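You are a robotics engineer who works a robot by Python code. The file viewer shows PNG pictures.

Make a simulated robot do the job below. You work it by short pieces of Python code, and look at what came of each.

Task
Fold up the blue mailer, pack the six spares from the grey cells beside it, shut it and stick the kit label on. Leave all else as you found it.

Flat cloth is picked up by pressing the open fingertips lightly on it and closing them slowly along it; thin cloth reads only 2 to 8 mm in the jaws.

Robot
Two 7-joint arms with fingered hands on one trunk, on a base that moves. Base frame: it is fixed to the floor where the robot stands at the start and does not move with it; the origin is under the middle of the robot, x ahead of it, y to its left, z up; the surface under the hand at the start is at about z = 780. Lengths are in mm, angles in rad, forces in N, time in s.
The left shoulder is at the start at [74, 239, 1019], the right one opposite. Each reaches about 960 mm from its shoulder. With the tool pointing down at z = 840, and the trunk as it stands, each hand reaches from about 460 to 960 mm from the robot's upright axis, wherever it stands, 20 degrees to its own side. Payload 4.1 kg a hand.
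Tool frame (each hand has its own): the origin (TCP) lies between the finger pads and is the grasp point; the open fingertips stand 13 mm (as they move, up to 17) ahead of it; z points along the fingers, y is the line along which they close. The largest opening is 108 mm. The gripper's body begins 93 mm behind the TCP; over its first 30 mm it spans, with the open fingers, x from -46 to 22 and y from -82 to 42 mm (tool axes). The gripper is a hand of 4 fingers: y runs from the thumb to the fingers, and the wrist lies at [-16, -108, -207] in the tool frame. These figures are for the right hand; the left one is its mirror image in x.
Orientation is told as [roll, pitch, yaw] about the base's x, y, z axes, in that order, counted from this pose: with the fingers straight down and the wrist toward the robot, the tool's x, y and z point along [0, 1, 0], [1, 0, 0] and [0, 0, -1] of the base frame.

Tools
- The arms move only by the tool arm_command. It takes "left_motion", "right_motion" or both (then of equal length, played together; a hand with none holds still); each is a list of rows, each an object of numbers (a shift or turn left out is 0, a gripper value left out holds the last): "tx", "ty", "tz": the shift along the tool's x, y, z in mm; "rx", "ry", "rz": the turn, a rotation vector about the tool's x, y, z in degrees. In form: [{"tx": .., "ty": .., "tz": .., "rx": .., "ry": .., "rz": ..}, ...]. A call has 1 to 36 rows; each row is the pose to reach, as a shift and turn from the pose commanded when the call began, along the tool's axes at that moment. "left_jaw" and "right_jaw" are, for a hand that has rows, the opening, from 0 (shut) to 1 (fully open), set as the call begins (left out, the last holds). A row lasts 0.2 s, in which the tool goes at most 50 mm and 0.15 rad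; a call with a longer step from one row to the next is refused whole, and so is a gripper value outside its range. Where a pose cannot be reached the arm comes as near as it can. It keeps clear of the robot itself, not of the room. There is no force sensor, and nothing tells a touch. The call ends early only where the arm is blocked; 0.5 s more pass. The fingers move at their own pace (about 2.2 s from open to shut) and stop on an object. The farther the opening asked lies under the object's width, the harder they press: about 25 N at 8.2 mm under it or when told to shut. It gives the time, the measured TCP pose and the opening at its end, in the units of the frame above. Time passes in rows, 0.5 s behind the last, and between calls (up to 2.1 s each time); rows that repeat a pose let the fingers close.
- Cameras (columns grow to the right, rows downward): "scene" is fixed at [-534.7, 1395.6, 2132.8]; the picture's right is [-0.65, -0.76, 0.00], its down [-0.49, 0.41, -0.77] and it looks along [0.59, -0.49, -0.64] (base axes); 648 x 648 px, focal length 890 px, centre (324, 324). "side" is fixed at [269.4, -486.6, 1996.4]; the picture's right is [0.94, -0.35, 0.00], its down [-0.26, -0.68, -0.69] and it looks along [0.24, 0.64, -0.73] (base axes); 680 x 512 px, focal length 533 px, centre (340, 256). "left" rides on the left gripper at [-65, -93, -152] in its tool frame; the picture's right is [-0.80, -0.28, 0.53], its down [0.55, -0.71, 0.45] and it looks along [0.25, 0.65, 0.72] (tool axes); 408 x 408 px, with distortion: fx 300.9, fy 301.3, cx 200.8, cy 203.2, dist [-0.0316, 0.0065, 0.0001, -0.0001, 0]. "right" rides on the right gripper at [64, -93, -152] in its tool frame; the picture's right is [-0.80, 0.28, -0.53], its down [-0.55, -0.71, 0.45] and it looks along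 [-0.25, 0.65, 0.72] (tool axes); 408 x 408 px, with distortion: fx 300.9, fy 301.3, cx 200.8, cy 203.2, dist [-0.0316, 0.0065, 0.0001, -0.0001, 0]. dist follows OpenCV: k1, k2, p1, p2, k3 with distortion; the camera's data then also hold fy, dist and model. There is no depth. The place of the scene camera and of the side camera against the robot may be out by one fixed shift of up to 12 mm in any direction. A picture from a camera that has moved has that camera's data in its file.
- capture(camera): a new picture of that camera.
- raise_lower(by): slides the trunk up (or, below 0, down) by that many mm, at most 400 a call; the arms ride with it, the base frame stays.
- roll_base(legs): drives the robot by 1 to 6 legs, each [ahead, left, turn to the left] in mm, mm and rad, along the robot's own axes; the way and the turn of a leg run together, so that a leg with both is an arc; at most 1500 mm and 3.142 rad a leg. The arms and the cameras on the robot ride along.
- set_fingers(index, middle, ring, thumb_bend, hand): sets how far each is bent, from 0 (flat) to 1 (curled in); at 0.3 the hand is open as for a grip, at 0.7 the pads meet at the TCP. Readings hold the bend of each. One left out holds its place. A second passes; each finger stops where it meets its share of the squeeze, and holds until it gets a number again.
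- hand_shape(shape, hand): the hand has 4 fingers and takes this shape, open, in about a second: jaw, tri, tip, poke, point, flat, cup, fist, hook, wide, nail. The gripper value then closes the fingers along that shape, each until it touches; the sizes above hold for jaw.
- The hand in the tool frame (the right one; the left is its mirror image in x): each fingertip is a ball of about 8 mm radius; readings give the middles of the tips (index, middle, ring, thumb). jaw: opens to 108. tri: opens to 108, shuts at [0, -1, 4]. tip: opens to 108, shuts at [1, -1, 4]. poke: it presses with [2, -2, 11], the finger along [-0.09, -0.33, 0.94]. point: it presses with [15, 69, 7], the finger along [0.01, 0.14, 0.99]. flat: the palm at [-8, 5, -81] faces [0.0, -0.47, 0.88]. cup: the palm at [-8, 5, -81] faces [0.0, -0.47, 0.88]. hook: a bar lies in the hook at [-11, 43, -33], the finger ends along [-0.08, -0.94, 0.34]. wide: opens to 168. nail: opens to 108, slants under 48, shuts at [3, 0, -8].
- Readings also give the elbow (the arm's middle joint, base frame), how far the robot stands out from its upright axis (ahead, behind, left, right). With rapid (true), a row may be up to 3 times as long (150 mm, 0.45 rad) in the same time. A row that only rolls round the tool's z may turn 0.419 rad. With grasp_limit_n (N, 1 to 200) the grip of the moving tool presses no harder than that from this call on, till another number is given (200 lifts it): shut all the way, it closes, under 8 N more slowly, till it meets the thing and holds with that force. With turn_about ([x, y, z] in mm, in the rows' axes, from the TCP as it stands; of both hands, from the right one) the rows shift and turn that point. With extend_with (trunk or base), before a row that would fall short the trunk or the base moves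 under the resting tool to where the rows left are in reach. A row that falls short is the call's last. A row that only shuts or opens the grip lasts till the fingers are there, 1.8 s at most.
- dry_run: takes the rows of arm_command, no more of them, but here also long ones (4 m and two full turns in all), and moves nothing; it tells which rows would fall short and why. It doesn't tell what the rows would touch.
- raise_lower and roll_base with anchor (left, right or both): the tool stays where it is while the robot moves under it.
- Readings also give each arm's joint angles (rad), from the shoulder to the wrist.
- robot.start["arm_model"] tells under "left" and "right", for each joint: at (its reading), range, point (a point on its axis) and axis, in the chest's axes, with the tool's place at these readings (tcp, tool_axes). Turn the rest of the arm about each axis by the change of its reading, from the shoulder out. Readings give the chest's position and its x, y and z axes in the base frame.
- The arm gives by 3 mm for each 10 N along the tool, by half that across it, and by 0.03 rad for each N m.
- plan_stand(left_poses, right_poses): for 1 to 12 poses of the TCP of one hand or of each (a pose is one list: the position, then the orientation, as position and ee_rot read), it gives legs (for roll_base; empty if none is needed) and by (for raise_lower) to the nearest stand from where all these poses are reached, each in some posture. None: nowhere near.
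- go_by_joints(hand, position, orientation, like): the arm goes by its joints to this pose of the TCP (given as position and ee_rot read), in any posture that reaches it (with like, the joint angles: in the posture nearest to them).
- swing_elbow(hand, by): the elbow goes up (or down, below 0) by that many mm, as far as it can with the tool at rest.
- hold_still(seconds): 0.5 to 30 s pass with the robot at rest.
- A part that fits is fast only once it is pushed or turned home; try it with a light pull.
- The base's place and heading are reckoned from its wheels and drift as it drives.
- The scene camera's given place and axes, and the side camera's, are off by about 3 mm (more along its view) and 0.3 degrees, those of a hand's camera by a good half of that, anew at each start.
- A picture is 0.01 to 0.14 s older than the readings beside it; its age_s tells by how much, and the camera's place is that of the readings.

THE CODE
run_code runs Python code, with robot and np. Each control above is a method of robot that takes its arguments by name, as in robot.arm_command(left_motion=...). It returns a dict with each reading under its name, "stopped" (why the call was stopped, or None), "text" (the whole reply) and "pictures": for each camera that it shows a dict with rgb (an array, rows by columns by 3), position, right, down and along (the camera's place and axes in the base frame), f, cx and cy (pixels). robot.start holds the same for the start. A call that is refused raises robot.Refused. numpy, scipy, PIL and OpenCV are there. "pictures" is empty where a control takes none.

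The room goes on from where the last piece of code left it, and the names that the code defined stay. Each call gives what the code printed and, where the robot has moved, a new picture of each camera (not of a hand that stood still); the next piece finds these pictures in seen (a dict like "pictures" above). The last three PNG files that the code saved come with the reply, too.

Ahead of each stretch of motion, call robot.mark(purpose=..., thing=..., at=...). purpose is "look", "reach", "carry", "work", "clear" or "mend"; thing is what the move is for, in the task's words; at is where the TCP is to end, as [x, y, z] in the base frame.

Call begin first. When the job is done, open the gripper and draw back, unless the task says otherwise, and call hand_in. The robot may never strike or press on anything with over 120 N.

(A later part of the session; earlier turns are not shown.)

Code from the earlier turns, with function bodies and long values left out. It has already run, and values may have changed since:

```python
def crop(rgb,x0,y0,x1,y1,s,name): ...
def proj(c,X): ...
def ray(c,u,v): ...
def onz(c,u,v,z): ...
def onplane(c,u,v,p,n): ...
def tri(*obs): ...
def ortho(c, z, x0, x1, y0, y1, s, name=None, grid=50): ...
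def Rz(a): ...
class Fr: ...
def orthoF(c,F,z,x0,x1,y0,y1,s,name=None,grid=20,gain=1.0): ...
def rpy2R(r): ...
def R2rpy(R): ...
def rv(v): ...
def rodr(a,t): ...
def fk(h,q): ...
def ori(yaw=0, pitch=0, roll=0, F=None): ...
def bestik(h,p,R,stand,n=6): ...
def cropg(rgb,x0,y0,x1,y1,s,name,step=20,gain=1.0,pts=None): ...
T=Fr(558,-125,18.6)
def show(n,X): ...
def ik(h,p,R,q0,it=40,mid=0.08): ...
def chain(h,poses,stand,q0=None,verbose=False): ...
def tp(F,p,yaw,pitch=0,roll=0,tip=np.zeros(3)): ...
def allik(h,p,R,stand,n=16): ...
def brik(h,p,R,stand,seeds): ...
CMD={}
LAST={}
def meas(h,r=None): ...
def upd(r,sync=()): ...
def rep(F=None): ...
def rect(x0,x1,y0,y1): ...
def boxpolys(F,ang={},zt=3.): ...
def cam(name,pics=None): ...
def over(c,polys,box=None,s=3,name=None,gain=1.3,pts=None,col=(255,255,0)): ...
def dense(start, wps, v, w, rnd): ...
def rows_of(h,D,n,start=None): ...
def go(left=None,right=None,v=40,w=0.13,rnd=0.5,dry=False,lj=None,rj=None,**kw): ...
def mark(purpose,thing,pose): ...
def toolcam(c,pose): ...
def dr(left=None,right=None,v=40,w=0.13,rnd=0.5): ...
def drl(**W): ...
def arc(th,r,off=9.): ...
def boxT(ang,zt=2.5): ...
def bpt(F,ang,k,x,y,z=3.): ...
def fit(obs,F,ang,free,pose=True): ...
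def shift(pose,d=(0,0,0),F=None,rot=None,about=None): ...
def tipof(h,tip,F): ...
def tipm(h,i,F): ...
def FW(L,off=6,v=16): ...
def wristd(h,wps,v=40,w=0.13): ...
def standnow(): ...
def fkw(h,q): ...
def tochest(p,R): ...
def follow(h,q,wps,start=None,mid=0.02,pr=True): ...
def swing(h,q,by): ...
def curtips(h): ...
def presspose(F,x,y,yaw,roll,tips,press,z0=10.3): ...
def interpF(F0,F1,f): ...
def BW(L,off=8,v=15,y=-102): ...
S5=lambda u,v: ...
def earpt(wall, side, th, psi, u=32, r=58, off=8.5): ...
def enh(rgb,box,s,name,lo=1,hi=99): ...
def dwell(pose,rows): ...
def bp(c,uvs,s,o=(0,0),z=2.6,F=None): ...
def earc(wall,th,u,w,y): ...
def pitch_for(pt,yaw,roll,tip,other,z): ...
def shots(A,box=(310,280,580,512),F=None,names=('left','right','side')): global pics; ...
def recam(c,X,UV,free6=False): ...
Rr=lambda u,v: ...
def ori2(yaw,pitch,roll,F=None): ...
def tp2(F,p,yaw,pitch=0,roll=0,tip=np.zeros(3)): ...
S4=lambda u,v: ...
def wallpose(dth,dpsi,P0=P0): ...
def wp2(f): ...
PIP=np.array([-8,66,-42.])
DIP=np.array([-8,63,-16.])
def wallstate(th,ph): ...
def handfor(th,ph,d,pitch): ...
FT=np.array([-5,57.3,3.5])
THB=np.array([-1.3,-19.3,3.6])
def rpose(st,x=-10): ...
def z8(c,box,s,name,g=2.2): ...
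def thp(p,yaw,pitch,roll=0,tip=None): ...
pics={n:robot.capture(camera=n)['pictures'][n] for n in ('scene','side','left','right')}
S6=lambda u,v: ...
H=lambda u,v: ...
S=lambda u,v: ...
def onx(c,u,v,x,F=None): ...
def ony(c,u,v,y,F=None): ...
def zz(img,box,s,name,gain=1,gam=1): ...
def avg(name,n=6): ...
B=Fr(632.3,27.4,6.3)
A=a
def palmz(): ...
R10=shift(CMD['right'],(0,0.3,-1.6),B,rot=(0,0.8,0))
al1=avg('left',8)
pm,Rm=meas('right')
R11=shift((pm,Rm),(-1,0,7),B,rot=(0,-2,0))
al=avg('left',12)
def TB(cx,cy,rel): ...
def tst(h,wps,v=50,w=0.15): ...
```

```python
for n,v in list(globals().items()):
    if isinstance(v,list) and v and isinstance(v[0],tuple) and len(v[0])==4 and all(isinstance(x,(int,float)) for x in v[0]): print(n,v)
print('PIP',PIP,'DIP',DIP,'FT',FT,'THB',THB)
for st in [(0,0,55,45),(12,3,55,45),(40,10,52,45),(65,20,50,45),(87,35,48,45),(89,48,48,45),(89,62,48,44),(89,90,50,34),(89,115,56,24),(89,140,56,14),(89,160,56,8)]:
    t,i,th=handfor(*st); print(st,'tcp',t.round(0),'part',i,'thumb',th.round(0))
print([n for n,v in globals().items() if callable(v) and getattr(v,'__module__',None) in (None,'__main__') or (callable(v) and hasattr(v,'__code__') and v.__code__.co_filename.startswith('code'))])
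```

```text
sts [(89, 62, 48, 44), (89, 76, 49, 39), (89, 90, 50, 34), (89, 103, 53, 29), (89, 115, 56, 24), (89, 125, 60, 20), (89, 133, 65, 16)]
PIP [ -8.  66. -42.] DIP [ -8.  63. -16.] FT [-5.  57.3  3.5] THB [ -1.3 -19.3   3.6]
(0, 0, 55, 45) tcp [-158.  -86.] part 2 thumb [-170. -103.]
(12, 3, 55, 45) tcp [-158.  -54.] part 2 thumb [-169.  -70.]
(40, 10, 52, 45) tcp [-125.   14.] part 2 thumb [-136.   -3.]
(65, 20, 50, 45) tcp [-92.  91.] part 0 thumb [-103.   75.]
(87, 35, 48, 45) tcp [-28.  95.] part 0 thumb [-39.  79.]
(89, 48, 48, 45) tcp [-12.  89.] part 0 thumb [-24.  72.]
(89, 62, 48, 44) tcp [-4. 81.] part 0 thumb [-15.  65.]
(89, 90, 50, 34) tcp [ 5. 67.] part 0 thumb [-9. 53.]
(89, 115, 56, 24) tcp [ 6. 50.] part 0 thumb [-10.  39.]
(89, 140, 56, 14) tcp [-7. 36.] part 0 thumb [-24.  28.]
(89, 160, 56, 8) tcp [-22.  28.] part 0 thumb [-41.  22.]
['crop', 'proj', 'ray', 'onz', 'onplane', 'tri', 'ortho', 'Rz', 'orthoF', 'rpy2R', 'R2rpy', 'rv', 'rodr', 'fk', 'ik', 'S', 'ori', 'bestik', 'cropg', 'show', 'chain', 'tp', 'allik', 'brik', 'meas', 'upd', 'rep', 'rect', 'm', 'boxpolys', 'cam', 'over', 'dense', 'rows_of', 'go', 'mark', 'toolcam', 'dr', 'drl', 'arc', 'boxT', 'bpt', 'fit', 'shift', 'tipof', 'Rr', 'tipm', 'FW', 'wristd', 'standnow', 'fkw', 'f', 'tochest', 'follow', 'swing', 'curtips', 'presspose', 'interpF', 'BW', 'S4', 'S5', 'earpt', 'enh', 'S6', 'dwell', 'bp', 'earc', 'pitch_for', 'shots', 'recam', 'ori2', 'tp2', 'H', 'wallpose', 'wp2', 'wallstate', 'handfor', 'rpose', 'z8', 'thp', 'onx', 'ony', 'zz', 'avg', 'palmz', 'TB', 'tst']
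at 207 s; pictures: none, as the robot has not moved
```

```python
B=Fr(632.3,27.0,6.5)
def lpose(F,st,x=-35,ds=0,dz=0,roll=0):
    t,i,th=handfor(*st); return tp2(F,(x,119.5-t[0]+ds,t[1]+dz),-90,st[3],roll)
B1=TB(110,175,38)
RG=lambda F: tp2(F,(-18,-116,38),90,3,12)
Rg0=RG(B)
Lo=(B.w((26,118,20)),ori2(-88,0,16,B))
Lup=(B.w((10,122,112)),ori2(-86,8,12,B))
Lmid=(T.w((-30,360,130)),ori2(-66,28,5,T))
Lpre=lpose(B1,(0,0,55,45),ds=80,dz=-5)
Lab=shift(Lpre,(0,0,95))
Lst=lpose(B1,(0,0,55,45),ds=5,dz=-14)
for P in (Lup,Lmid,Lab,Lpre,Lst): print(T.l(P[0]).round(0))
print(wristd('left',[Lo,Lup,Lmid,Lab,Lpre,Lst]))
print(dr(left=[Lo,Lup,Lmid,Lab,Lpre,Lst]))
RP=[RG(interpF(B,B1,f)) for f in np.linspace(0,1,7)]
print(dr(right=RP)); print(wristd('right',RP))
ST=[(12,3,55,45),(40,10,52,45),(65,20,50,45),(87,35,48,45),(89,48,48,45),(89,62,48,44),(89,90,50,34),(89,115,56,24)]
LP=[lpose(B1,s) for s in ST]+[tp2(B1,(-48,116.5,38),-90,5,-35),tp2(B1,(-48,116.5,27),-90,5,-40)]
print(wristd('left',[Lo,Lup,Lmid,Lab,Lpre,Lst]+LP))
print(dr(left=[Lo,Lup,Lmid,Lab,Lpre,Lst]+LP,v=50,w=0.15))
```

```text
[154. 238. 112.]
[-30. 360. 130.]
[-138.  436.    4.]
[-138.  436.  -91.]
[ -92.  376. -100.]
[529, 532, 525, 507, 485, 451, 417, 388, 363, 345, 347, 372, 405, 442, 481, 520, 556, 579, 581, 581, 581]
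n=21 every row is in reach
n=13 every row is in reach
[624, 612, 592, 573, 568, 585, 607, 628, 649, 669, 688, 700, 701]
[529, 532, 524, 506, 482, 447, 413, 384, 360, 343, 351, 379, 413, 452, 493, 531, 566, 581, 578, 555, 519, 483, 448, 414, 396, 399, 408, 403, 396, 396, 401, 411, 424, 440, 460, 480, 483]
n=31 every row is in reach
at 207 s; pictures: scene, side
```

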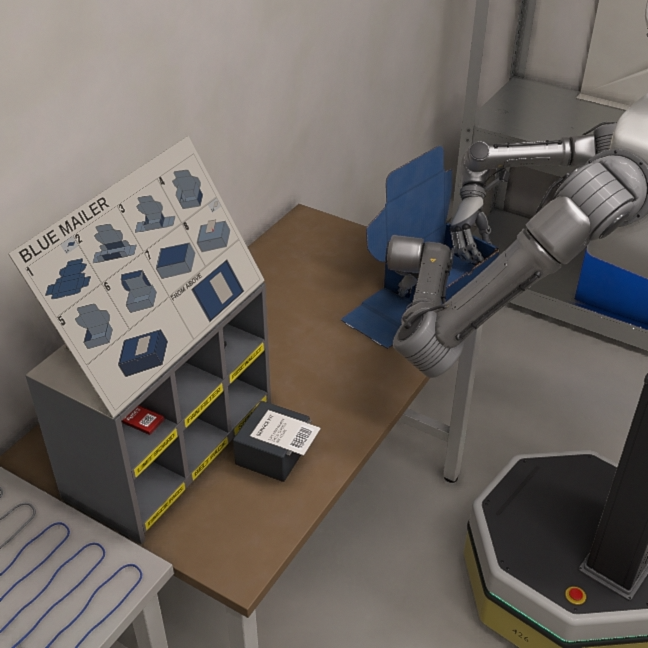

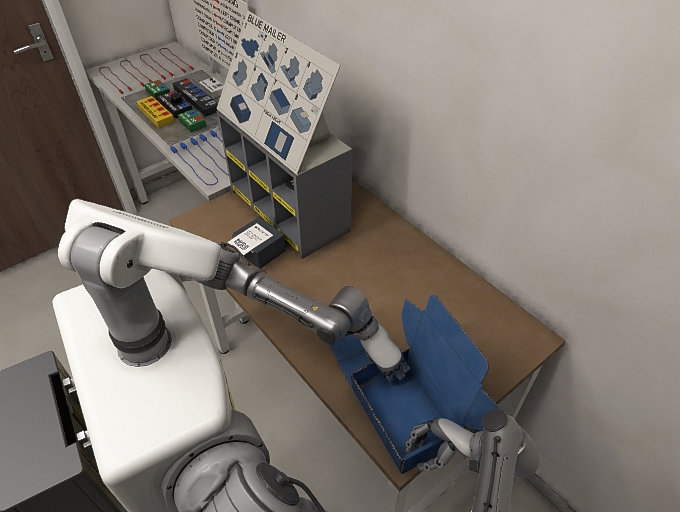

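```python
RG=lambda F: tp2(F,(-22,-116.5,38),90,3,10)
Rg0=RG(B)
mark('reach','blue mailer',Rg0)
r=go(left=[(Lo[0],Lo[1],4)],right=[Rg0],w=0.12)
Lmid=(T.w((-20,370,112)),ori2(-66,30,5,T))
RP=[RG(interpF(B,B1,f)) for f in np.linspace(0,1,7)[1:]]
mark('carry','blue mailer',RP[-1])
r=go(left=[dwell(Lo,1),(Lup[0],Lup[1],30),(Lmid[0],Lmid[1],42),(Lab[0],Lab[1],36),(Lpre[0],Lpre[1],30)],
     right=[dwell(Rg0,6)]+[(p,R,11) for p,R in RP],lj=0.93,rj=0,w=0.085)
rep(B1)
A.update(outR=90,spR=90,inR=90,front=87,back=88,lid=-6,ebL=90,efL=86)
shots(A,F=B1)
```

```text
t 217.7 stopped None base [115.6, -34.8, 0.173] chest z 1311.8
left tcp [-35.5 360.6 -93.5] err [-0.5  2.7 -2.1] [-0.1  0.1  0.1] gap 101.8 bend [0.33, 0.33, 0.33, 0.31] 
   tips [[-44.3, 317.0, -56.3], [-26.8, 317.0, -55.1], [-8.1, 320.5, -52.3], [-29.0, 399.7, -136.7]] 
   q [-0.326, 0.909, -1.187, 1.567, 0.63, 0.913, -0.347]
right tcp [ -23.1 -116.8   37.7] err [-1.1 -0.3 -0.3] [ 0.1  0.2 -0. ] gap 7.2 bend [0.7, 0.7, 0.69, 0.67] 
   tips [[-32.6, -107.9, 35.3], [-13.6, -106.7, 34.8], [4.1, -108.0, 33.5], [-24.5, -127.1, 35.6]] 
   q [0.939, 0.323, -0.965, 1.042, 1.646, -1.641, -1.571]
at 218 s; pictures: scene, right, left, side, a.png, b.png, c.png
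```

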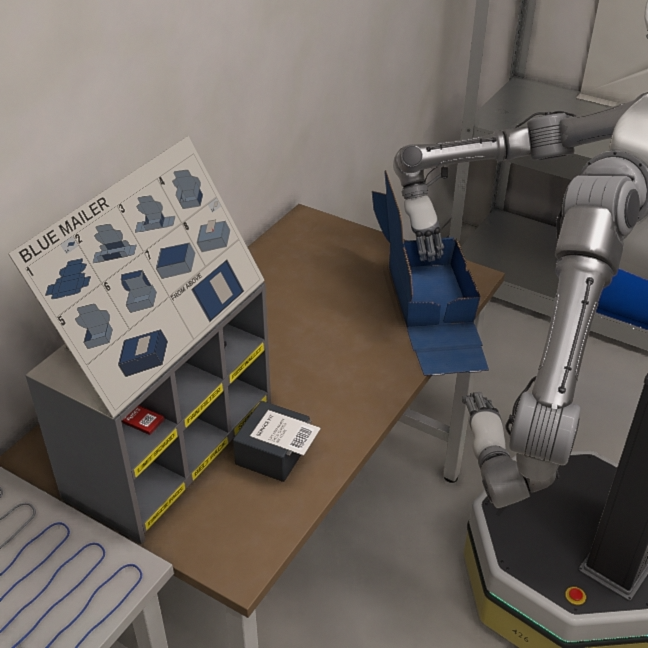

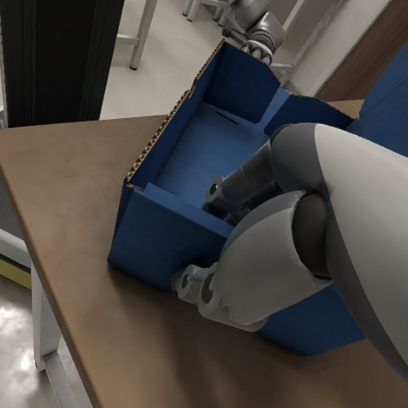

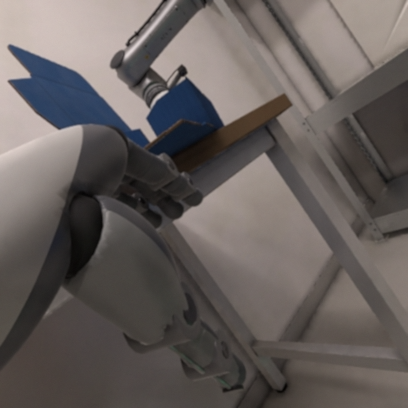

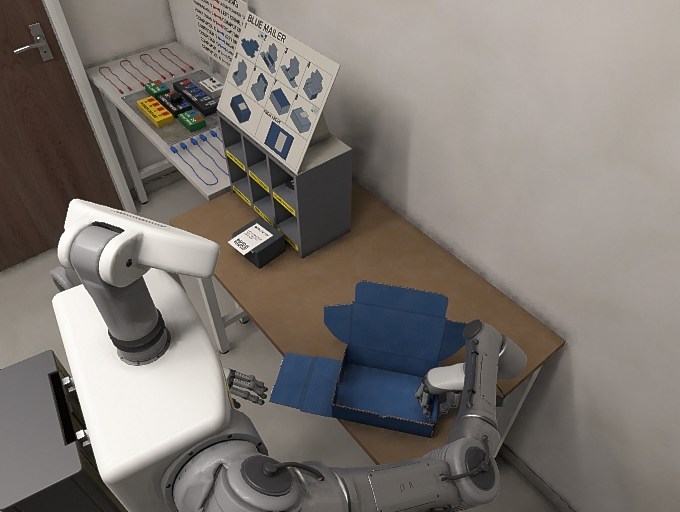

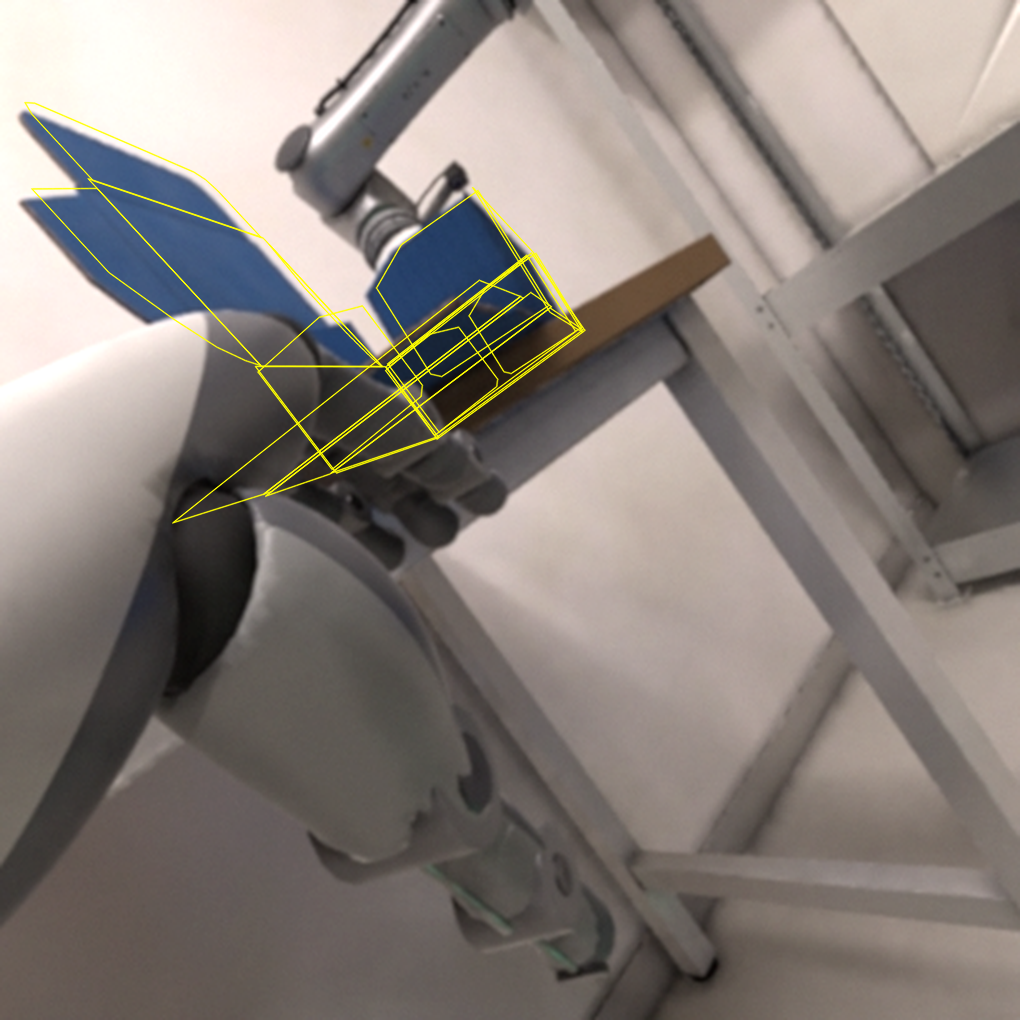

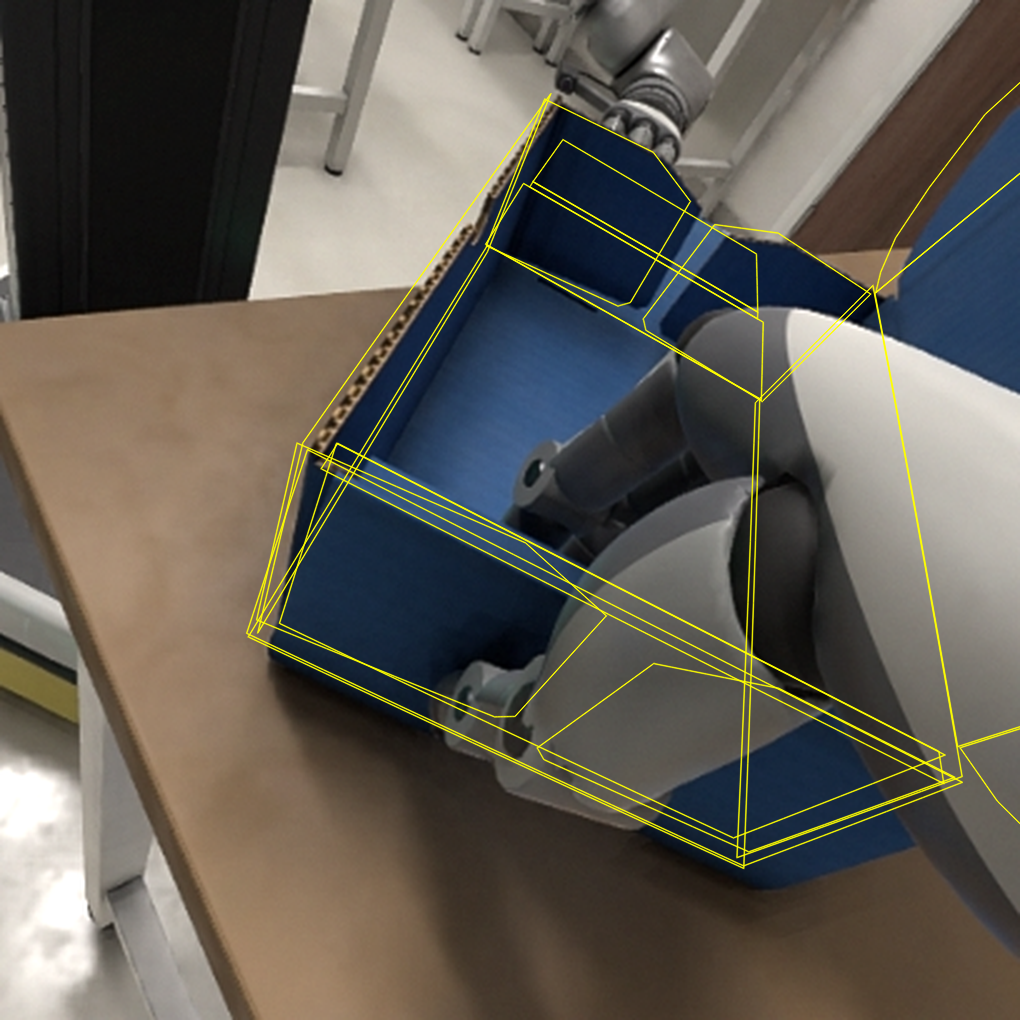

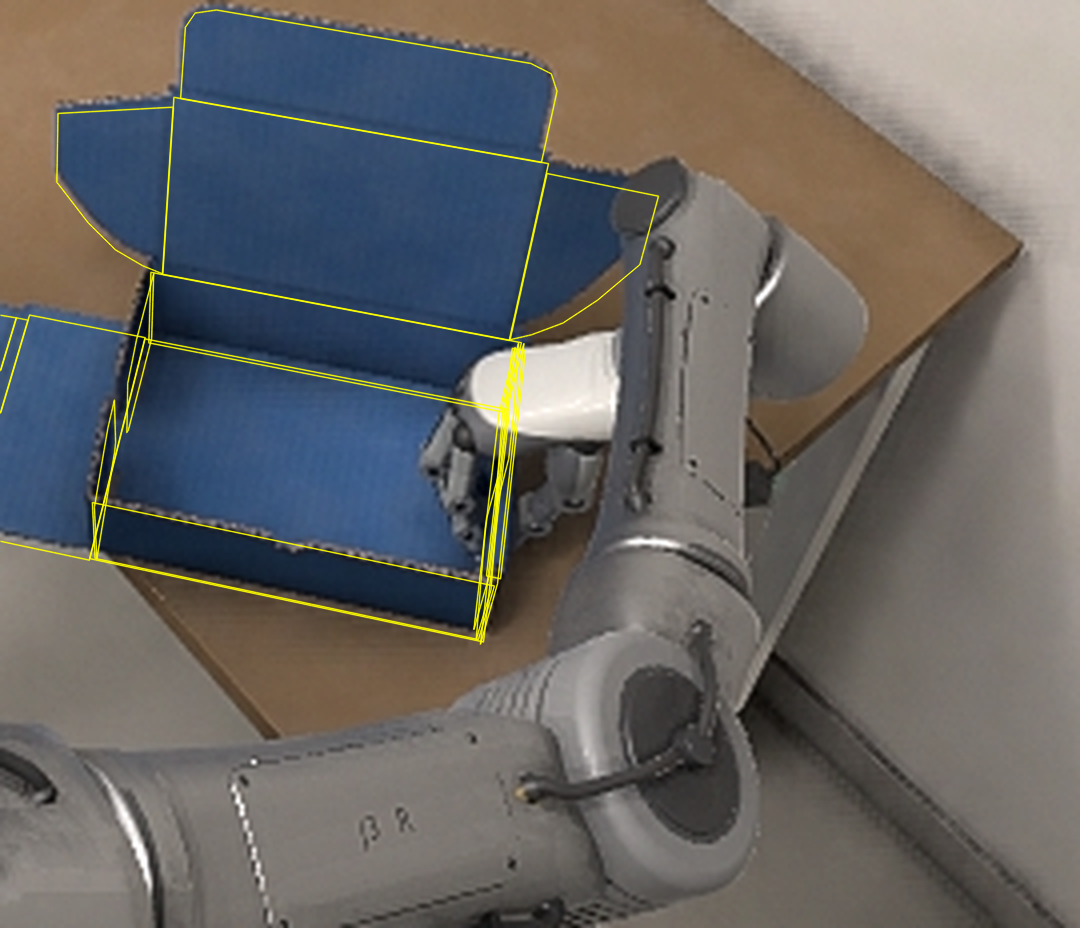

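```python
asd=avg('side',8)
zz(asd,(260,330,380,430),9,'a.png',1.3,0.85)
zz(avg('scene',6),(385,230,505,390),6.5,'b.png',1.3,0.85)
```

```text
at 218 s; pictures: a.png, b.png
```

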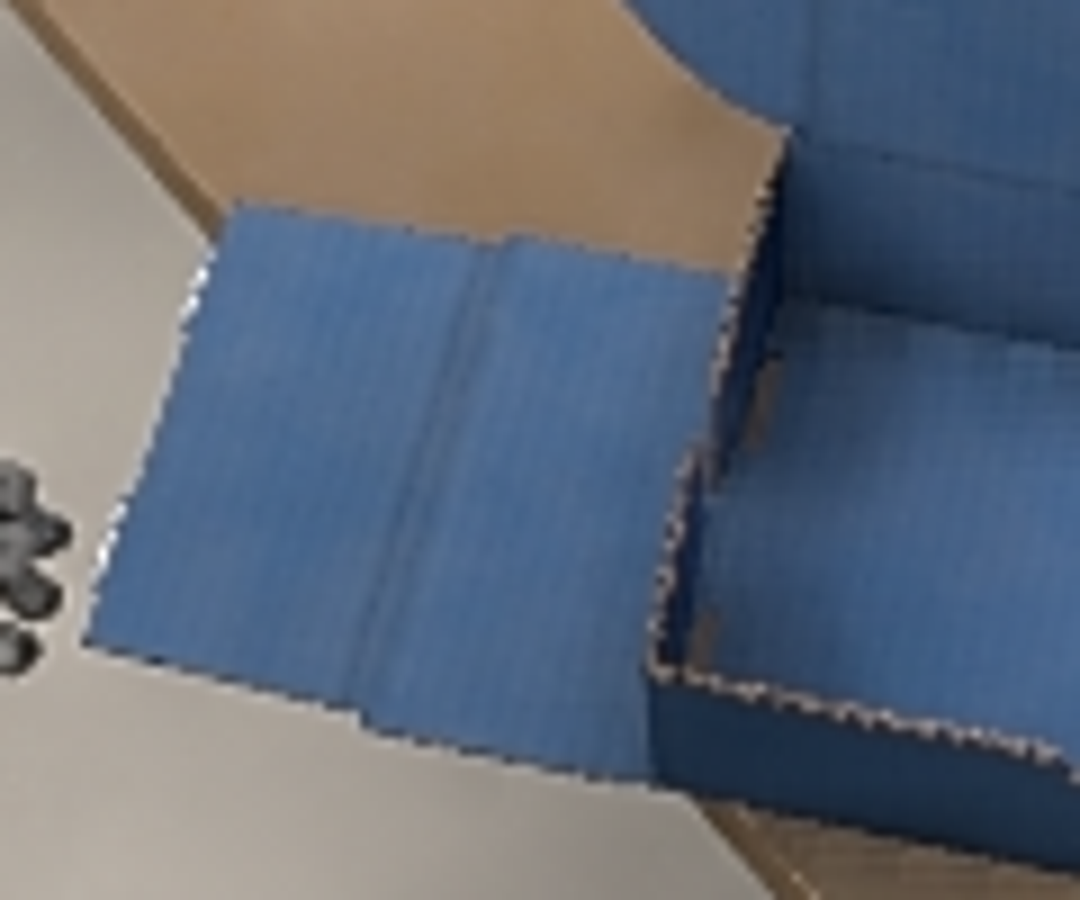

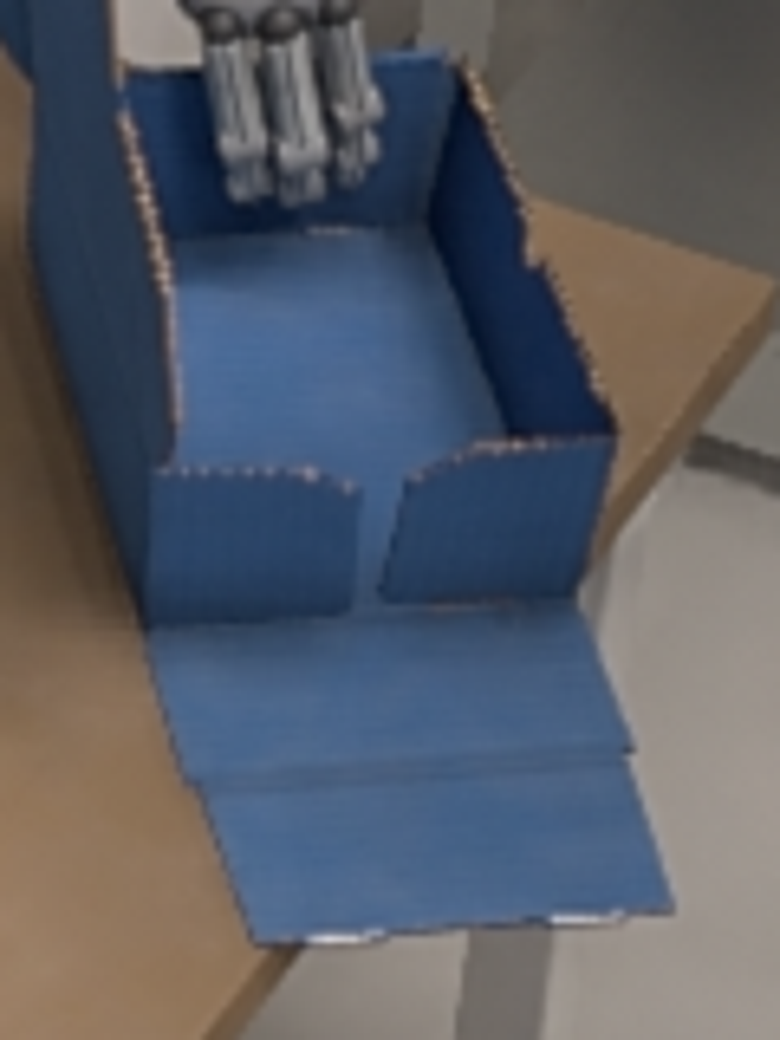

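```python
cl,cr,cs,cc=cam('left',pics),cam('right',pics),cam('side',pics),cam('scene',pics)
Z=lambda u,v: np.array([260+u/9,330+v/9])
obs=[(cs,'inL',(73.5,281,3),Z(234,203)),(cs,'inL',(-73.5,281,3),Z(83,640)),(cs,'outL',(80,198,3),Z(506,236)),(cs,'outL',(-80,198,3),Z(362,722)),
     (cs,'front',(-157,116.5,1.3),Z(652,672)),(cs,'floor',(-80,-121.5,0),S(492,628)),
     (cr,'floor',(-80,-121.5,0),H(270,658)),(cr,'floor',(80,-121.5,0),H(762,888)),(cr,'front',(-157,-116.5,1.3),H(315,452)),(cr,'front',(-157,116.5,1.3),H(559,97)),
     (cr,'efL',(-143,191.5,1.5),H(705,208)),(cs,'tuck',(385,88,3),S(212,5)),(cs,'flL',(304,109,3),S(170,92)),(cs,'back',(157.5,116.5,3),Z(790,130))]
G,a=fit(obs,B1,A,['front','back','efL','lid'])
print(B1.l(G.o),T.l(G.o))
over(cs,boxpolys(G,a),(250,270,510,460),4,'a.png')
over(cr,boxpolys(G,a),None,2.5,'b.png')
over(cl,boxpolys(G,a),None,2.5,'c.png')
```

```text
Fr(609.9,83.8,56.84,780.0) {'front': 84.4, 'efL': 94.0, 'efR': 92.0, 'back': 85.7, 'flR': -16.8, 'lid': -1.7, 'ebR': 88.1, 'flL': 0.0, 'ebL': 90.0, 'tuck': 0.0, 'outR': 90.0, 'spR': 90.0, 'inR': 90.0} res [1.1, -0.2, 1.2, 0.5, 1.8, -0.2, 1.9, 0.3, 0.5, -0.4, -2.6, 1.3, 0.5, -0.4, 0.9, -1.4, 1.9, -0.9, -1.1, -0.1, -1.2, -0.3, 0.7, -0.5, 0.7, 2.2, 0.1, -0.3]
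[8.45267689 1.42652669 0.        ] [115.78254276 181.3281059    0.        ]
at 218 s; pictures: a.png, b.png, c.png
```

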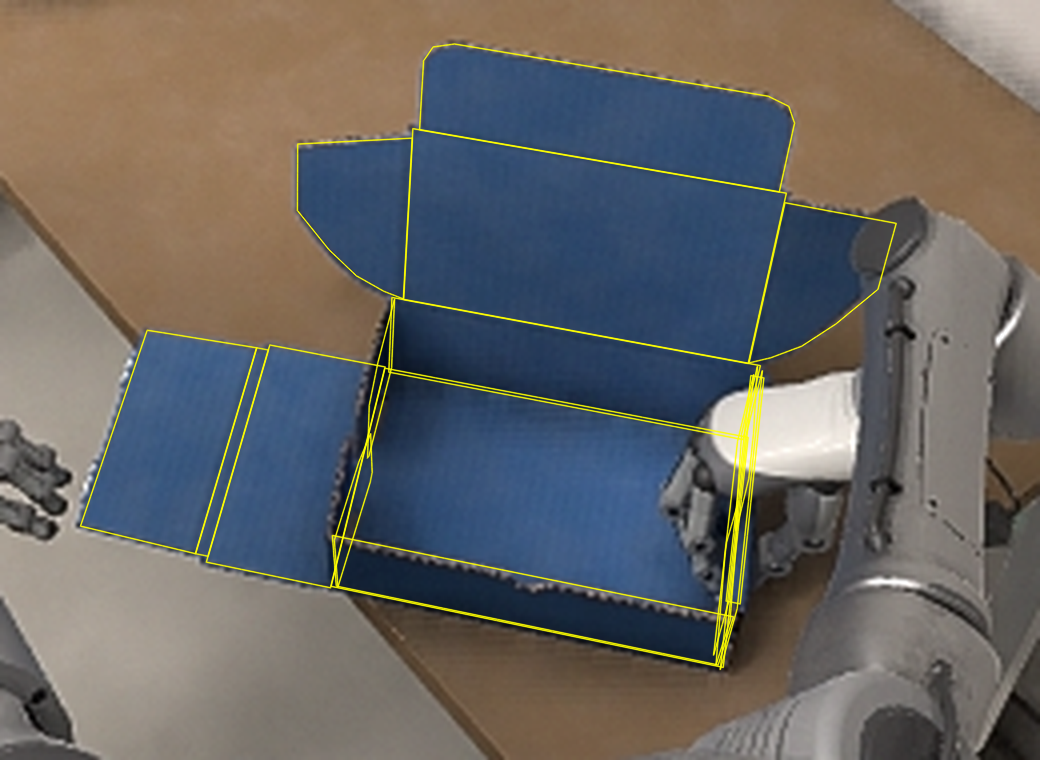

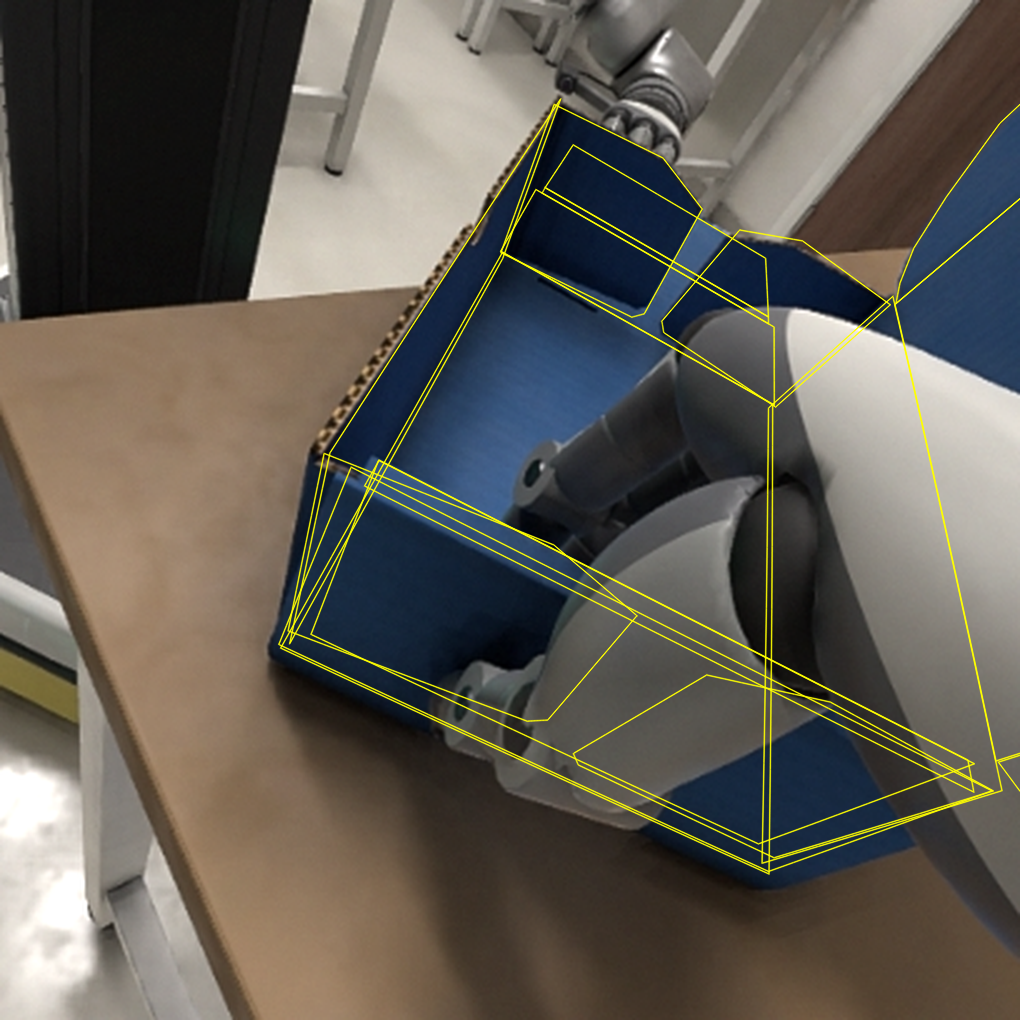

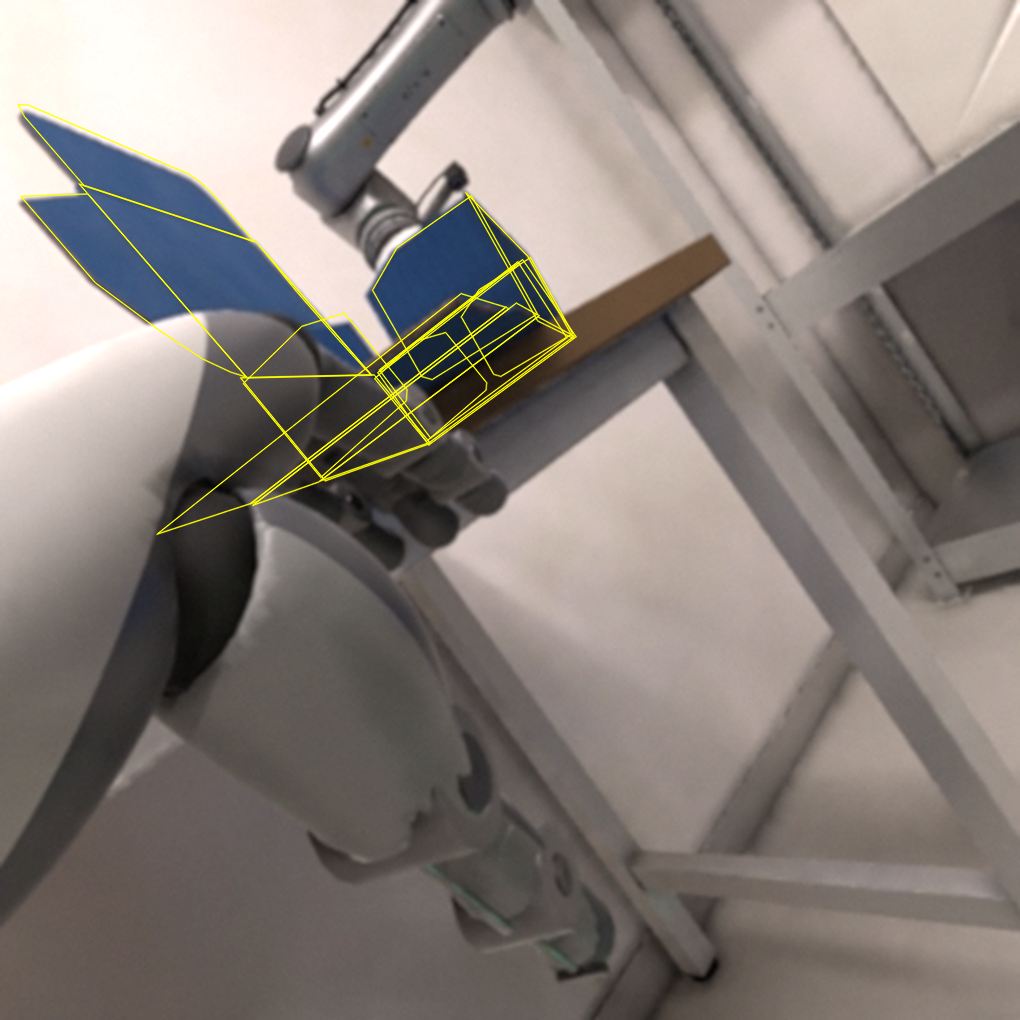

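```python
B=Fr(609.6,83.0,56.8); A=a; A.update(efL=88,ebL=85)
Lst=lpose(B,(0,0,55,45),x=-42,ds=5,dz=-13)
mark('reach','left side wall of the blue mailer',Lst)
upd(robot.set_fingers(thumb_bend=0.62,hand='left'))
print(LAST['r']['left_fingertips'],LAST['r']['left_bend'])
Rp=shift(CMD['right'],(0,0,-4.5))
W1=[lpose(B,(0,0,55,45),x=-42,ds=35,dz=-14),Lst]+[lpose(B,s,x=x)+(24,) for s,x in [((12,3,55,45),-42),((26,6,54,45),-42),((40,10,52,45),-40),((53,15,51,45),-38),((65,20,50,45),-36),((77,27,49,45),-35),((87,35,48,45),-35)]]
for P in W1: print(B.l(P[0]).round(0),T.l(P[0]+P[1]@np.array([28,57,1])).round(0))
mark('work','left side wall of the blue mailer',W1[-1])
r=go(left=W1,right=[(Rp[0],Rp[1],2),dwell(Rp,14)],v=28)
rep(B)
A.update(outL=87,spL=17,inL=18)
def shots2(A,box=(250,270,510,470)): shots(A,box=box)
shots2(A)
```

```text
[[-8.9, 57.1, 4.7], [8.6, 58.0, 3.9], [27.3, 57.6, -0.6], [1.0, -18.5, 3.5]] [0.33, 0.33, 0.33, 0.43]
[ -42.  313. -100.] [-64. 386. -61.]
[-42. 283. -99.] [-45. 362. -60.]
[-42. 277. -54.] [-42. 358. -14.]
[-42. 266. -18.] [-35. 349.  22.]
[-40. 244.  14.] [-20. 333.  53.]
[-38. 241.  77.] [-17. 332. 116.]
[-36. 211.  91.] [  4. 310. 131.]
[-35. 177.  98.] [ 25. 283. 137.]
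[-35. 147.  95.] [ 44. 260. 135.]
t 223.3 stopped None base [115.5, -34.8, 0.173] chest z 1315.4
left tcp [-35.4 150.7  96.5] err [-0.4  3.7  1.5] [-0.6  0.1 -0.2] gap 61.2 bend [0.34, 0.34, 0.33, 0.43] 
   tips [[-44.2, 108.4, 133.0], [-26.6, 107.4, 134.6], [-8.2, 110.7, 138.0], [-34.4, 161.2, 80.8]] 
   q [-0.447, 0.609, -0.613, 2.274, 0.75, -0.124, -0.548]
right tcp [ -30.9 -118.1   35.8] err [-0.8 -0.4  2.3] [ 0.4  0.2 -0.1] gap 7.9 bend [0.7, 0.7, 0.7, 0.66] 
   tips [[-39.4, -110.8, 34.6], [-21.2, -109.9, 33.4], [-3.7, -108.9, 32.2], [-31.4, -131.2, 32.1]] 
   q [0.939, 0.316, -0.963, 1.018, 1.648, -1.641, -1.588]
at 223 s; pictures: scene, left, side, a.png, b.png, c.png
```

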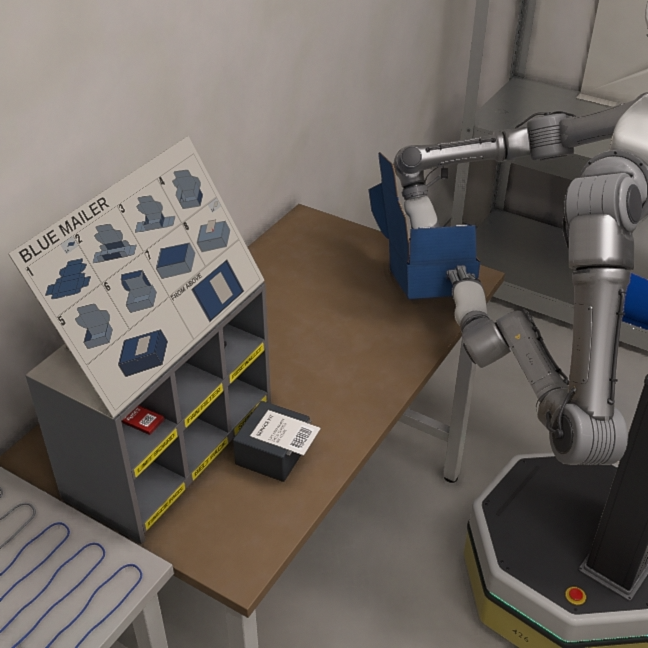

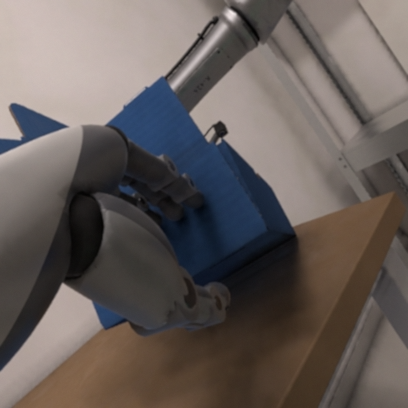

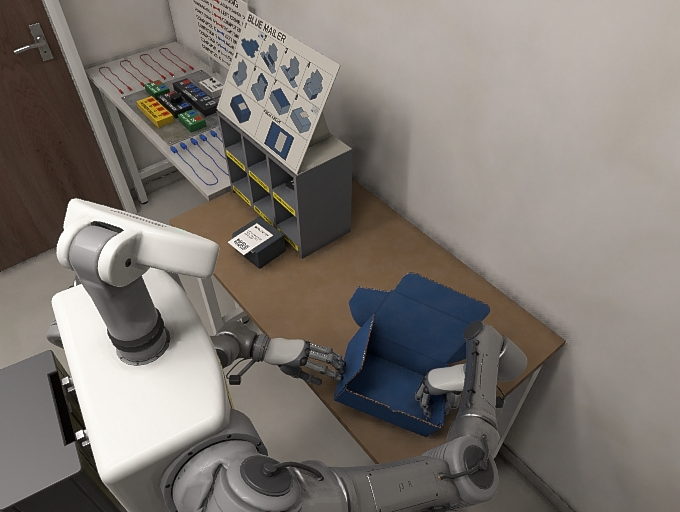

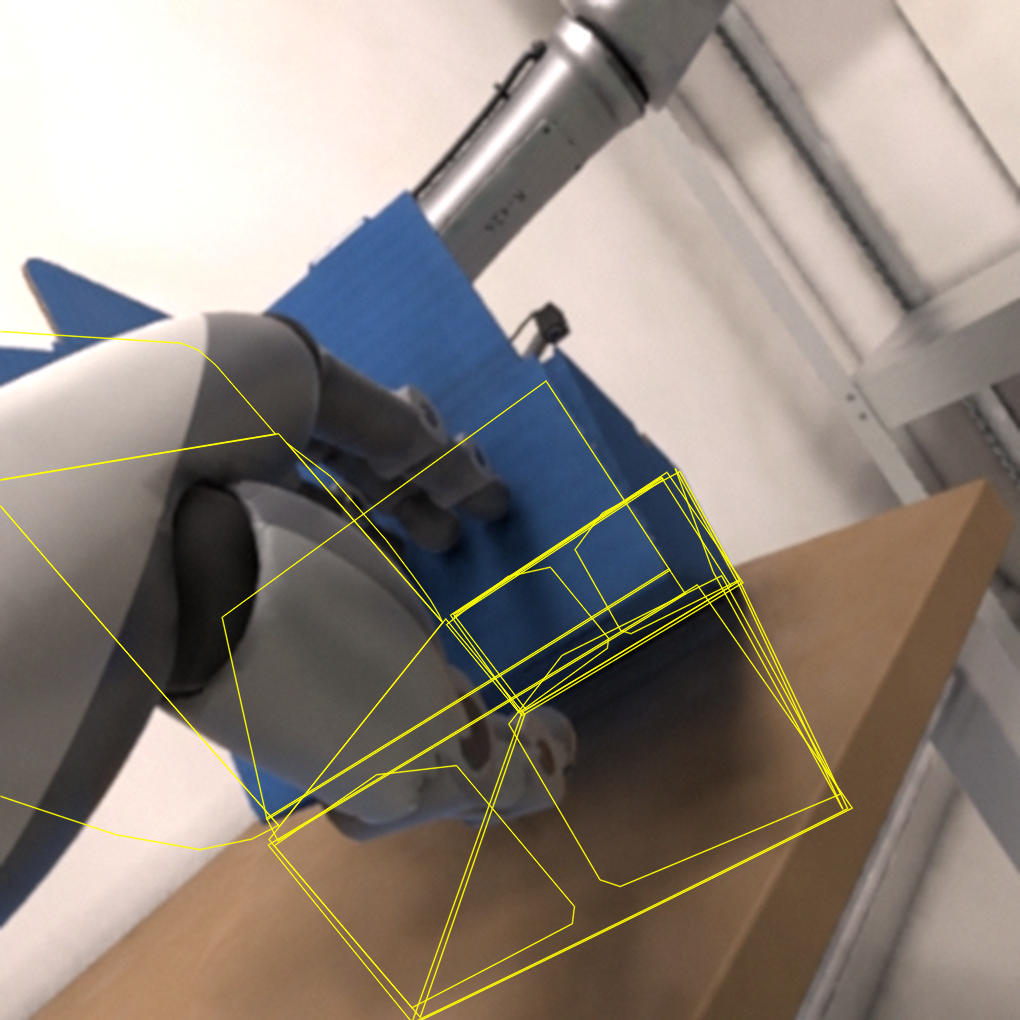

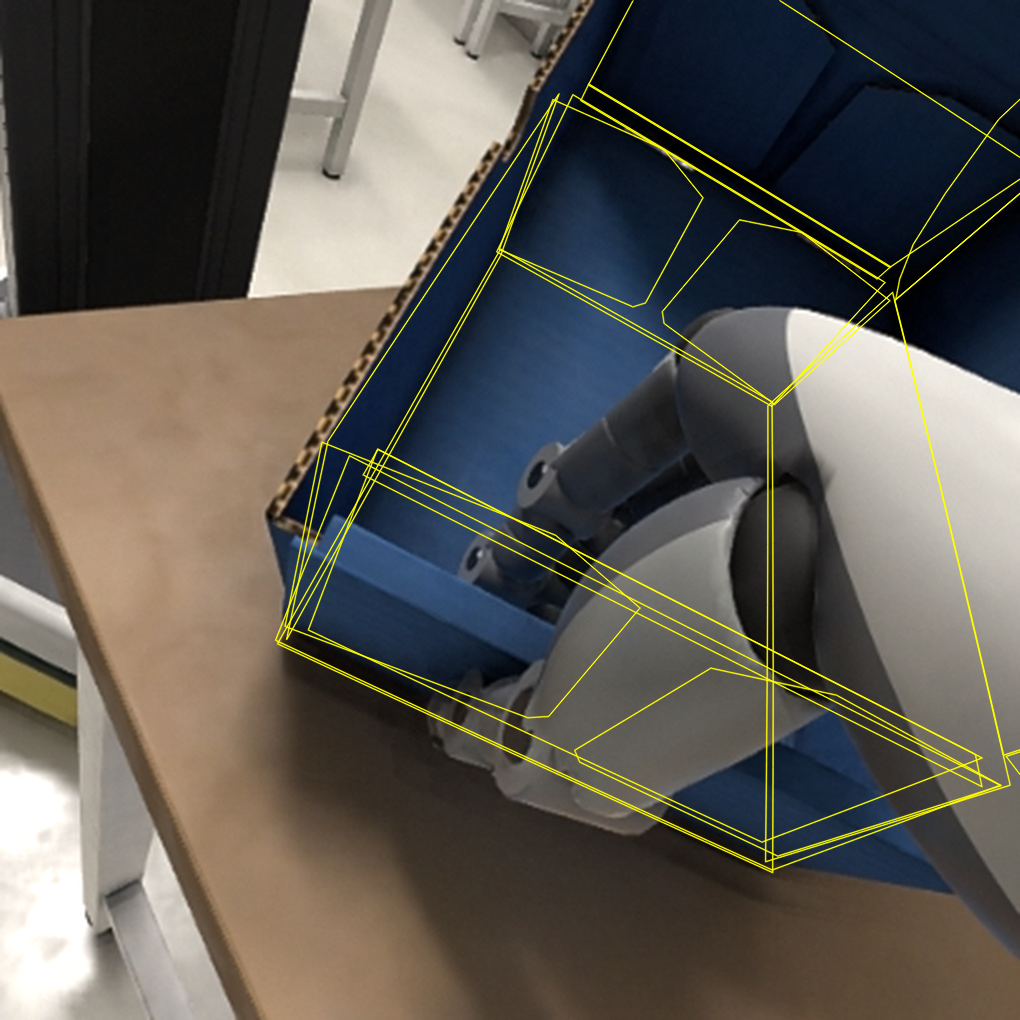

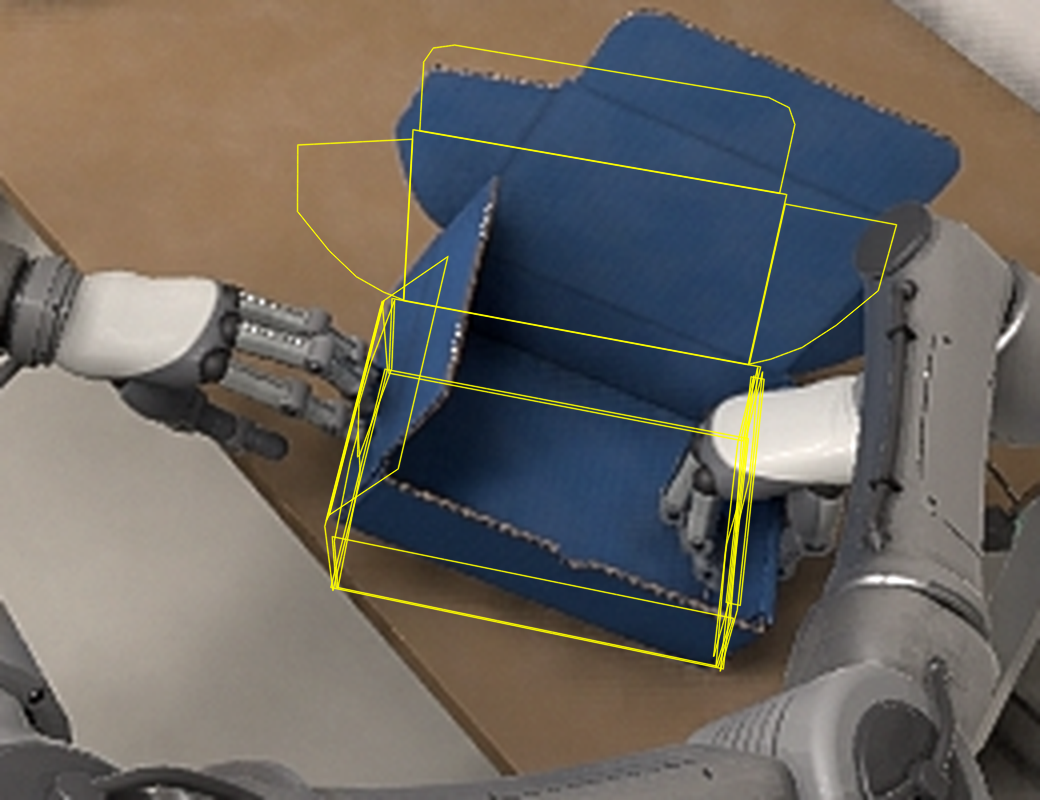

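```python
Rd=tp2(B,(-31,-114,16),90,-4,5)
mark('mend','blue mailer',Rd)
upd(robot.set_fingers(index=0.33,middle=0.33,ring=0.33,hand='right'))
rep(B)
shots2(A)
print([B.l(Rd[0]+Rd[1]@np.array(q)).round(1).tolist() for q in LAST['r']['right_fingertips']])
print(dr(right=[Rd]))
```

```text
t 224.6 stopped None base [115.6, -34.8, 0.173] chest z 1314.1
left tcp [-35.3 149.7  93.1] err [-0.3  2.6 -1.9] [-0.3  0.  -0.2] gap 61.3 bend [0.34, 0.33, 0.33, 0.43] 
   tips [[-44.9, 107.6, 129.8], [-25.6, 106.6, 130.7], [-8.2, 109.5, 134.5], [-34.3, 160.2, 77.5]] 
   q [-0.449, 0.604, -0.611, 2.274, 0.747, -0.131, -0.548]
right tcp [ -30.5 -118.    32.2] err [-0.5 -0.3 -1.3] [0.1 0.3 0.2] gap 55.7 bend [0.35, 0.41, 0.39, 0.65] 
   tips [[-38.9, -63.1, 31.1], [-19.7, -71.1, 28.3], [-4.1, -68.0, 29.6], [-31.1, -133.9, 28.2]] 
   q [0.937, 0.314, -0.969, 1.025, 1.641, -1.635, -1.583]
[[-39.9, -59.9, 7.3], [-20.4, -67.7, 7.3], [-5.1, -64.2, 9.6], [-31.1, -130.4, 13.9]]
n=4 every row is in reach
at 225 s; pictures: scene, right, side, a.png, b.png, c.png
```

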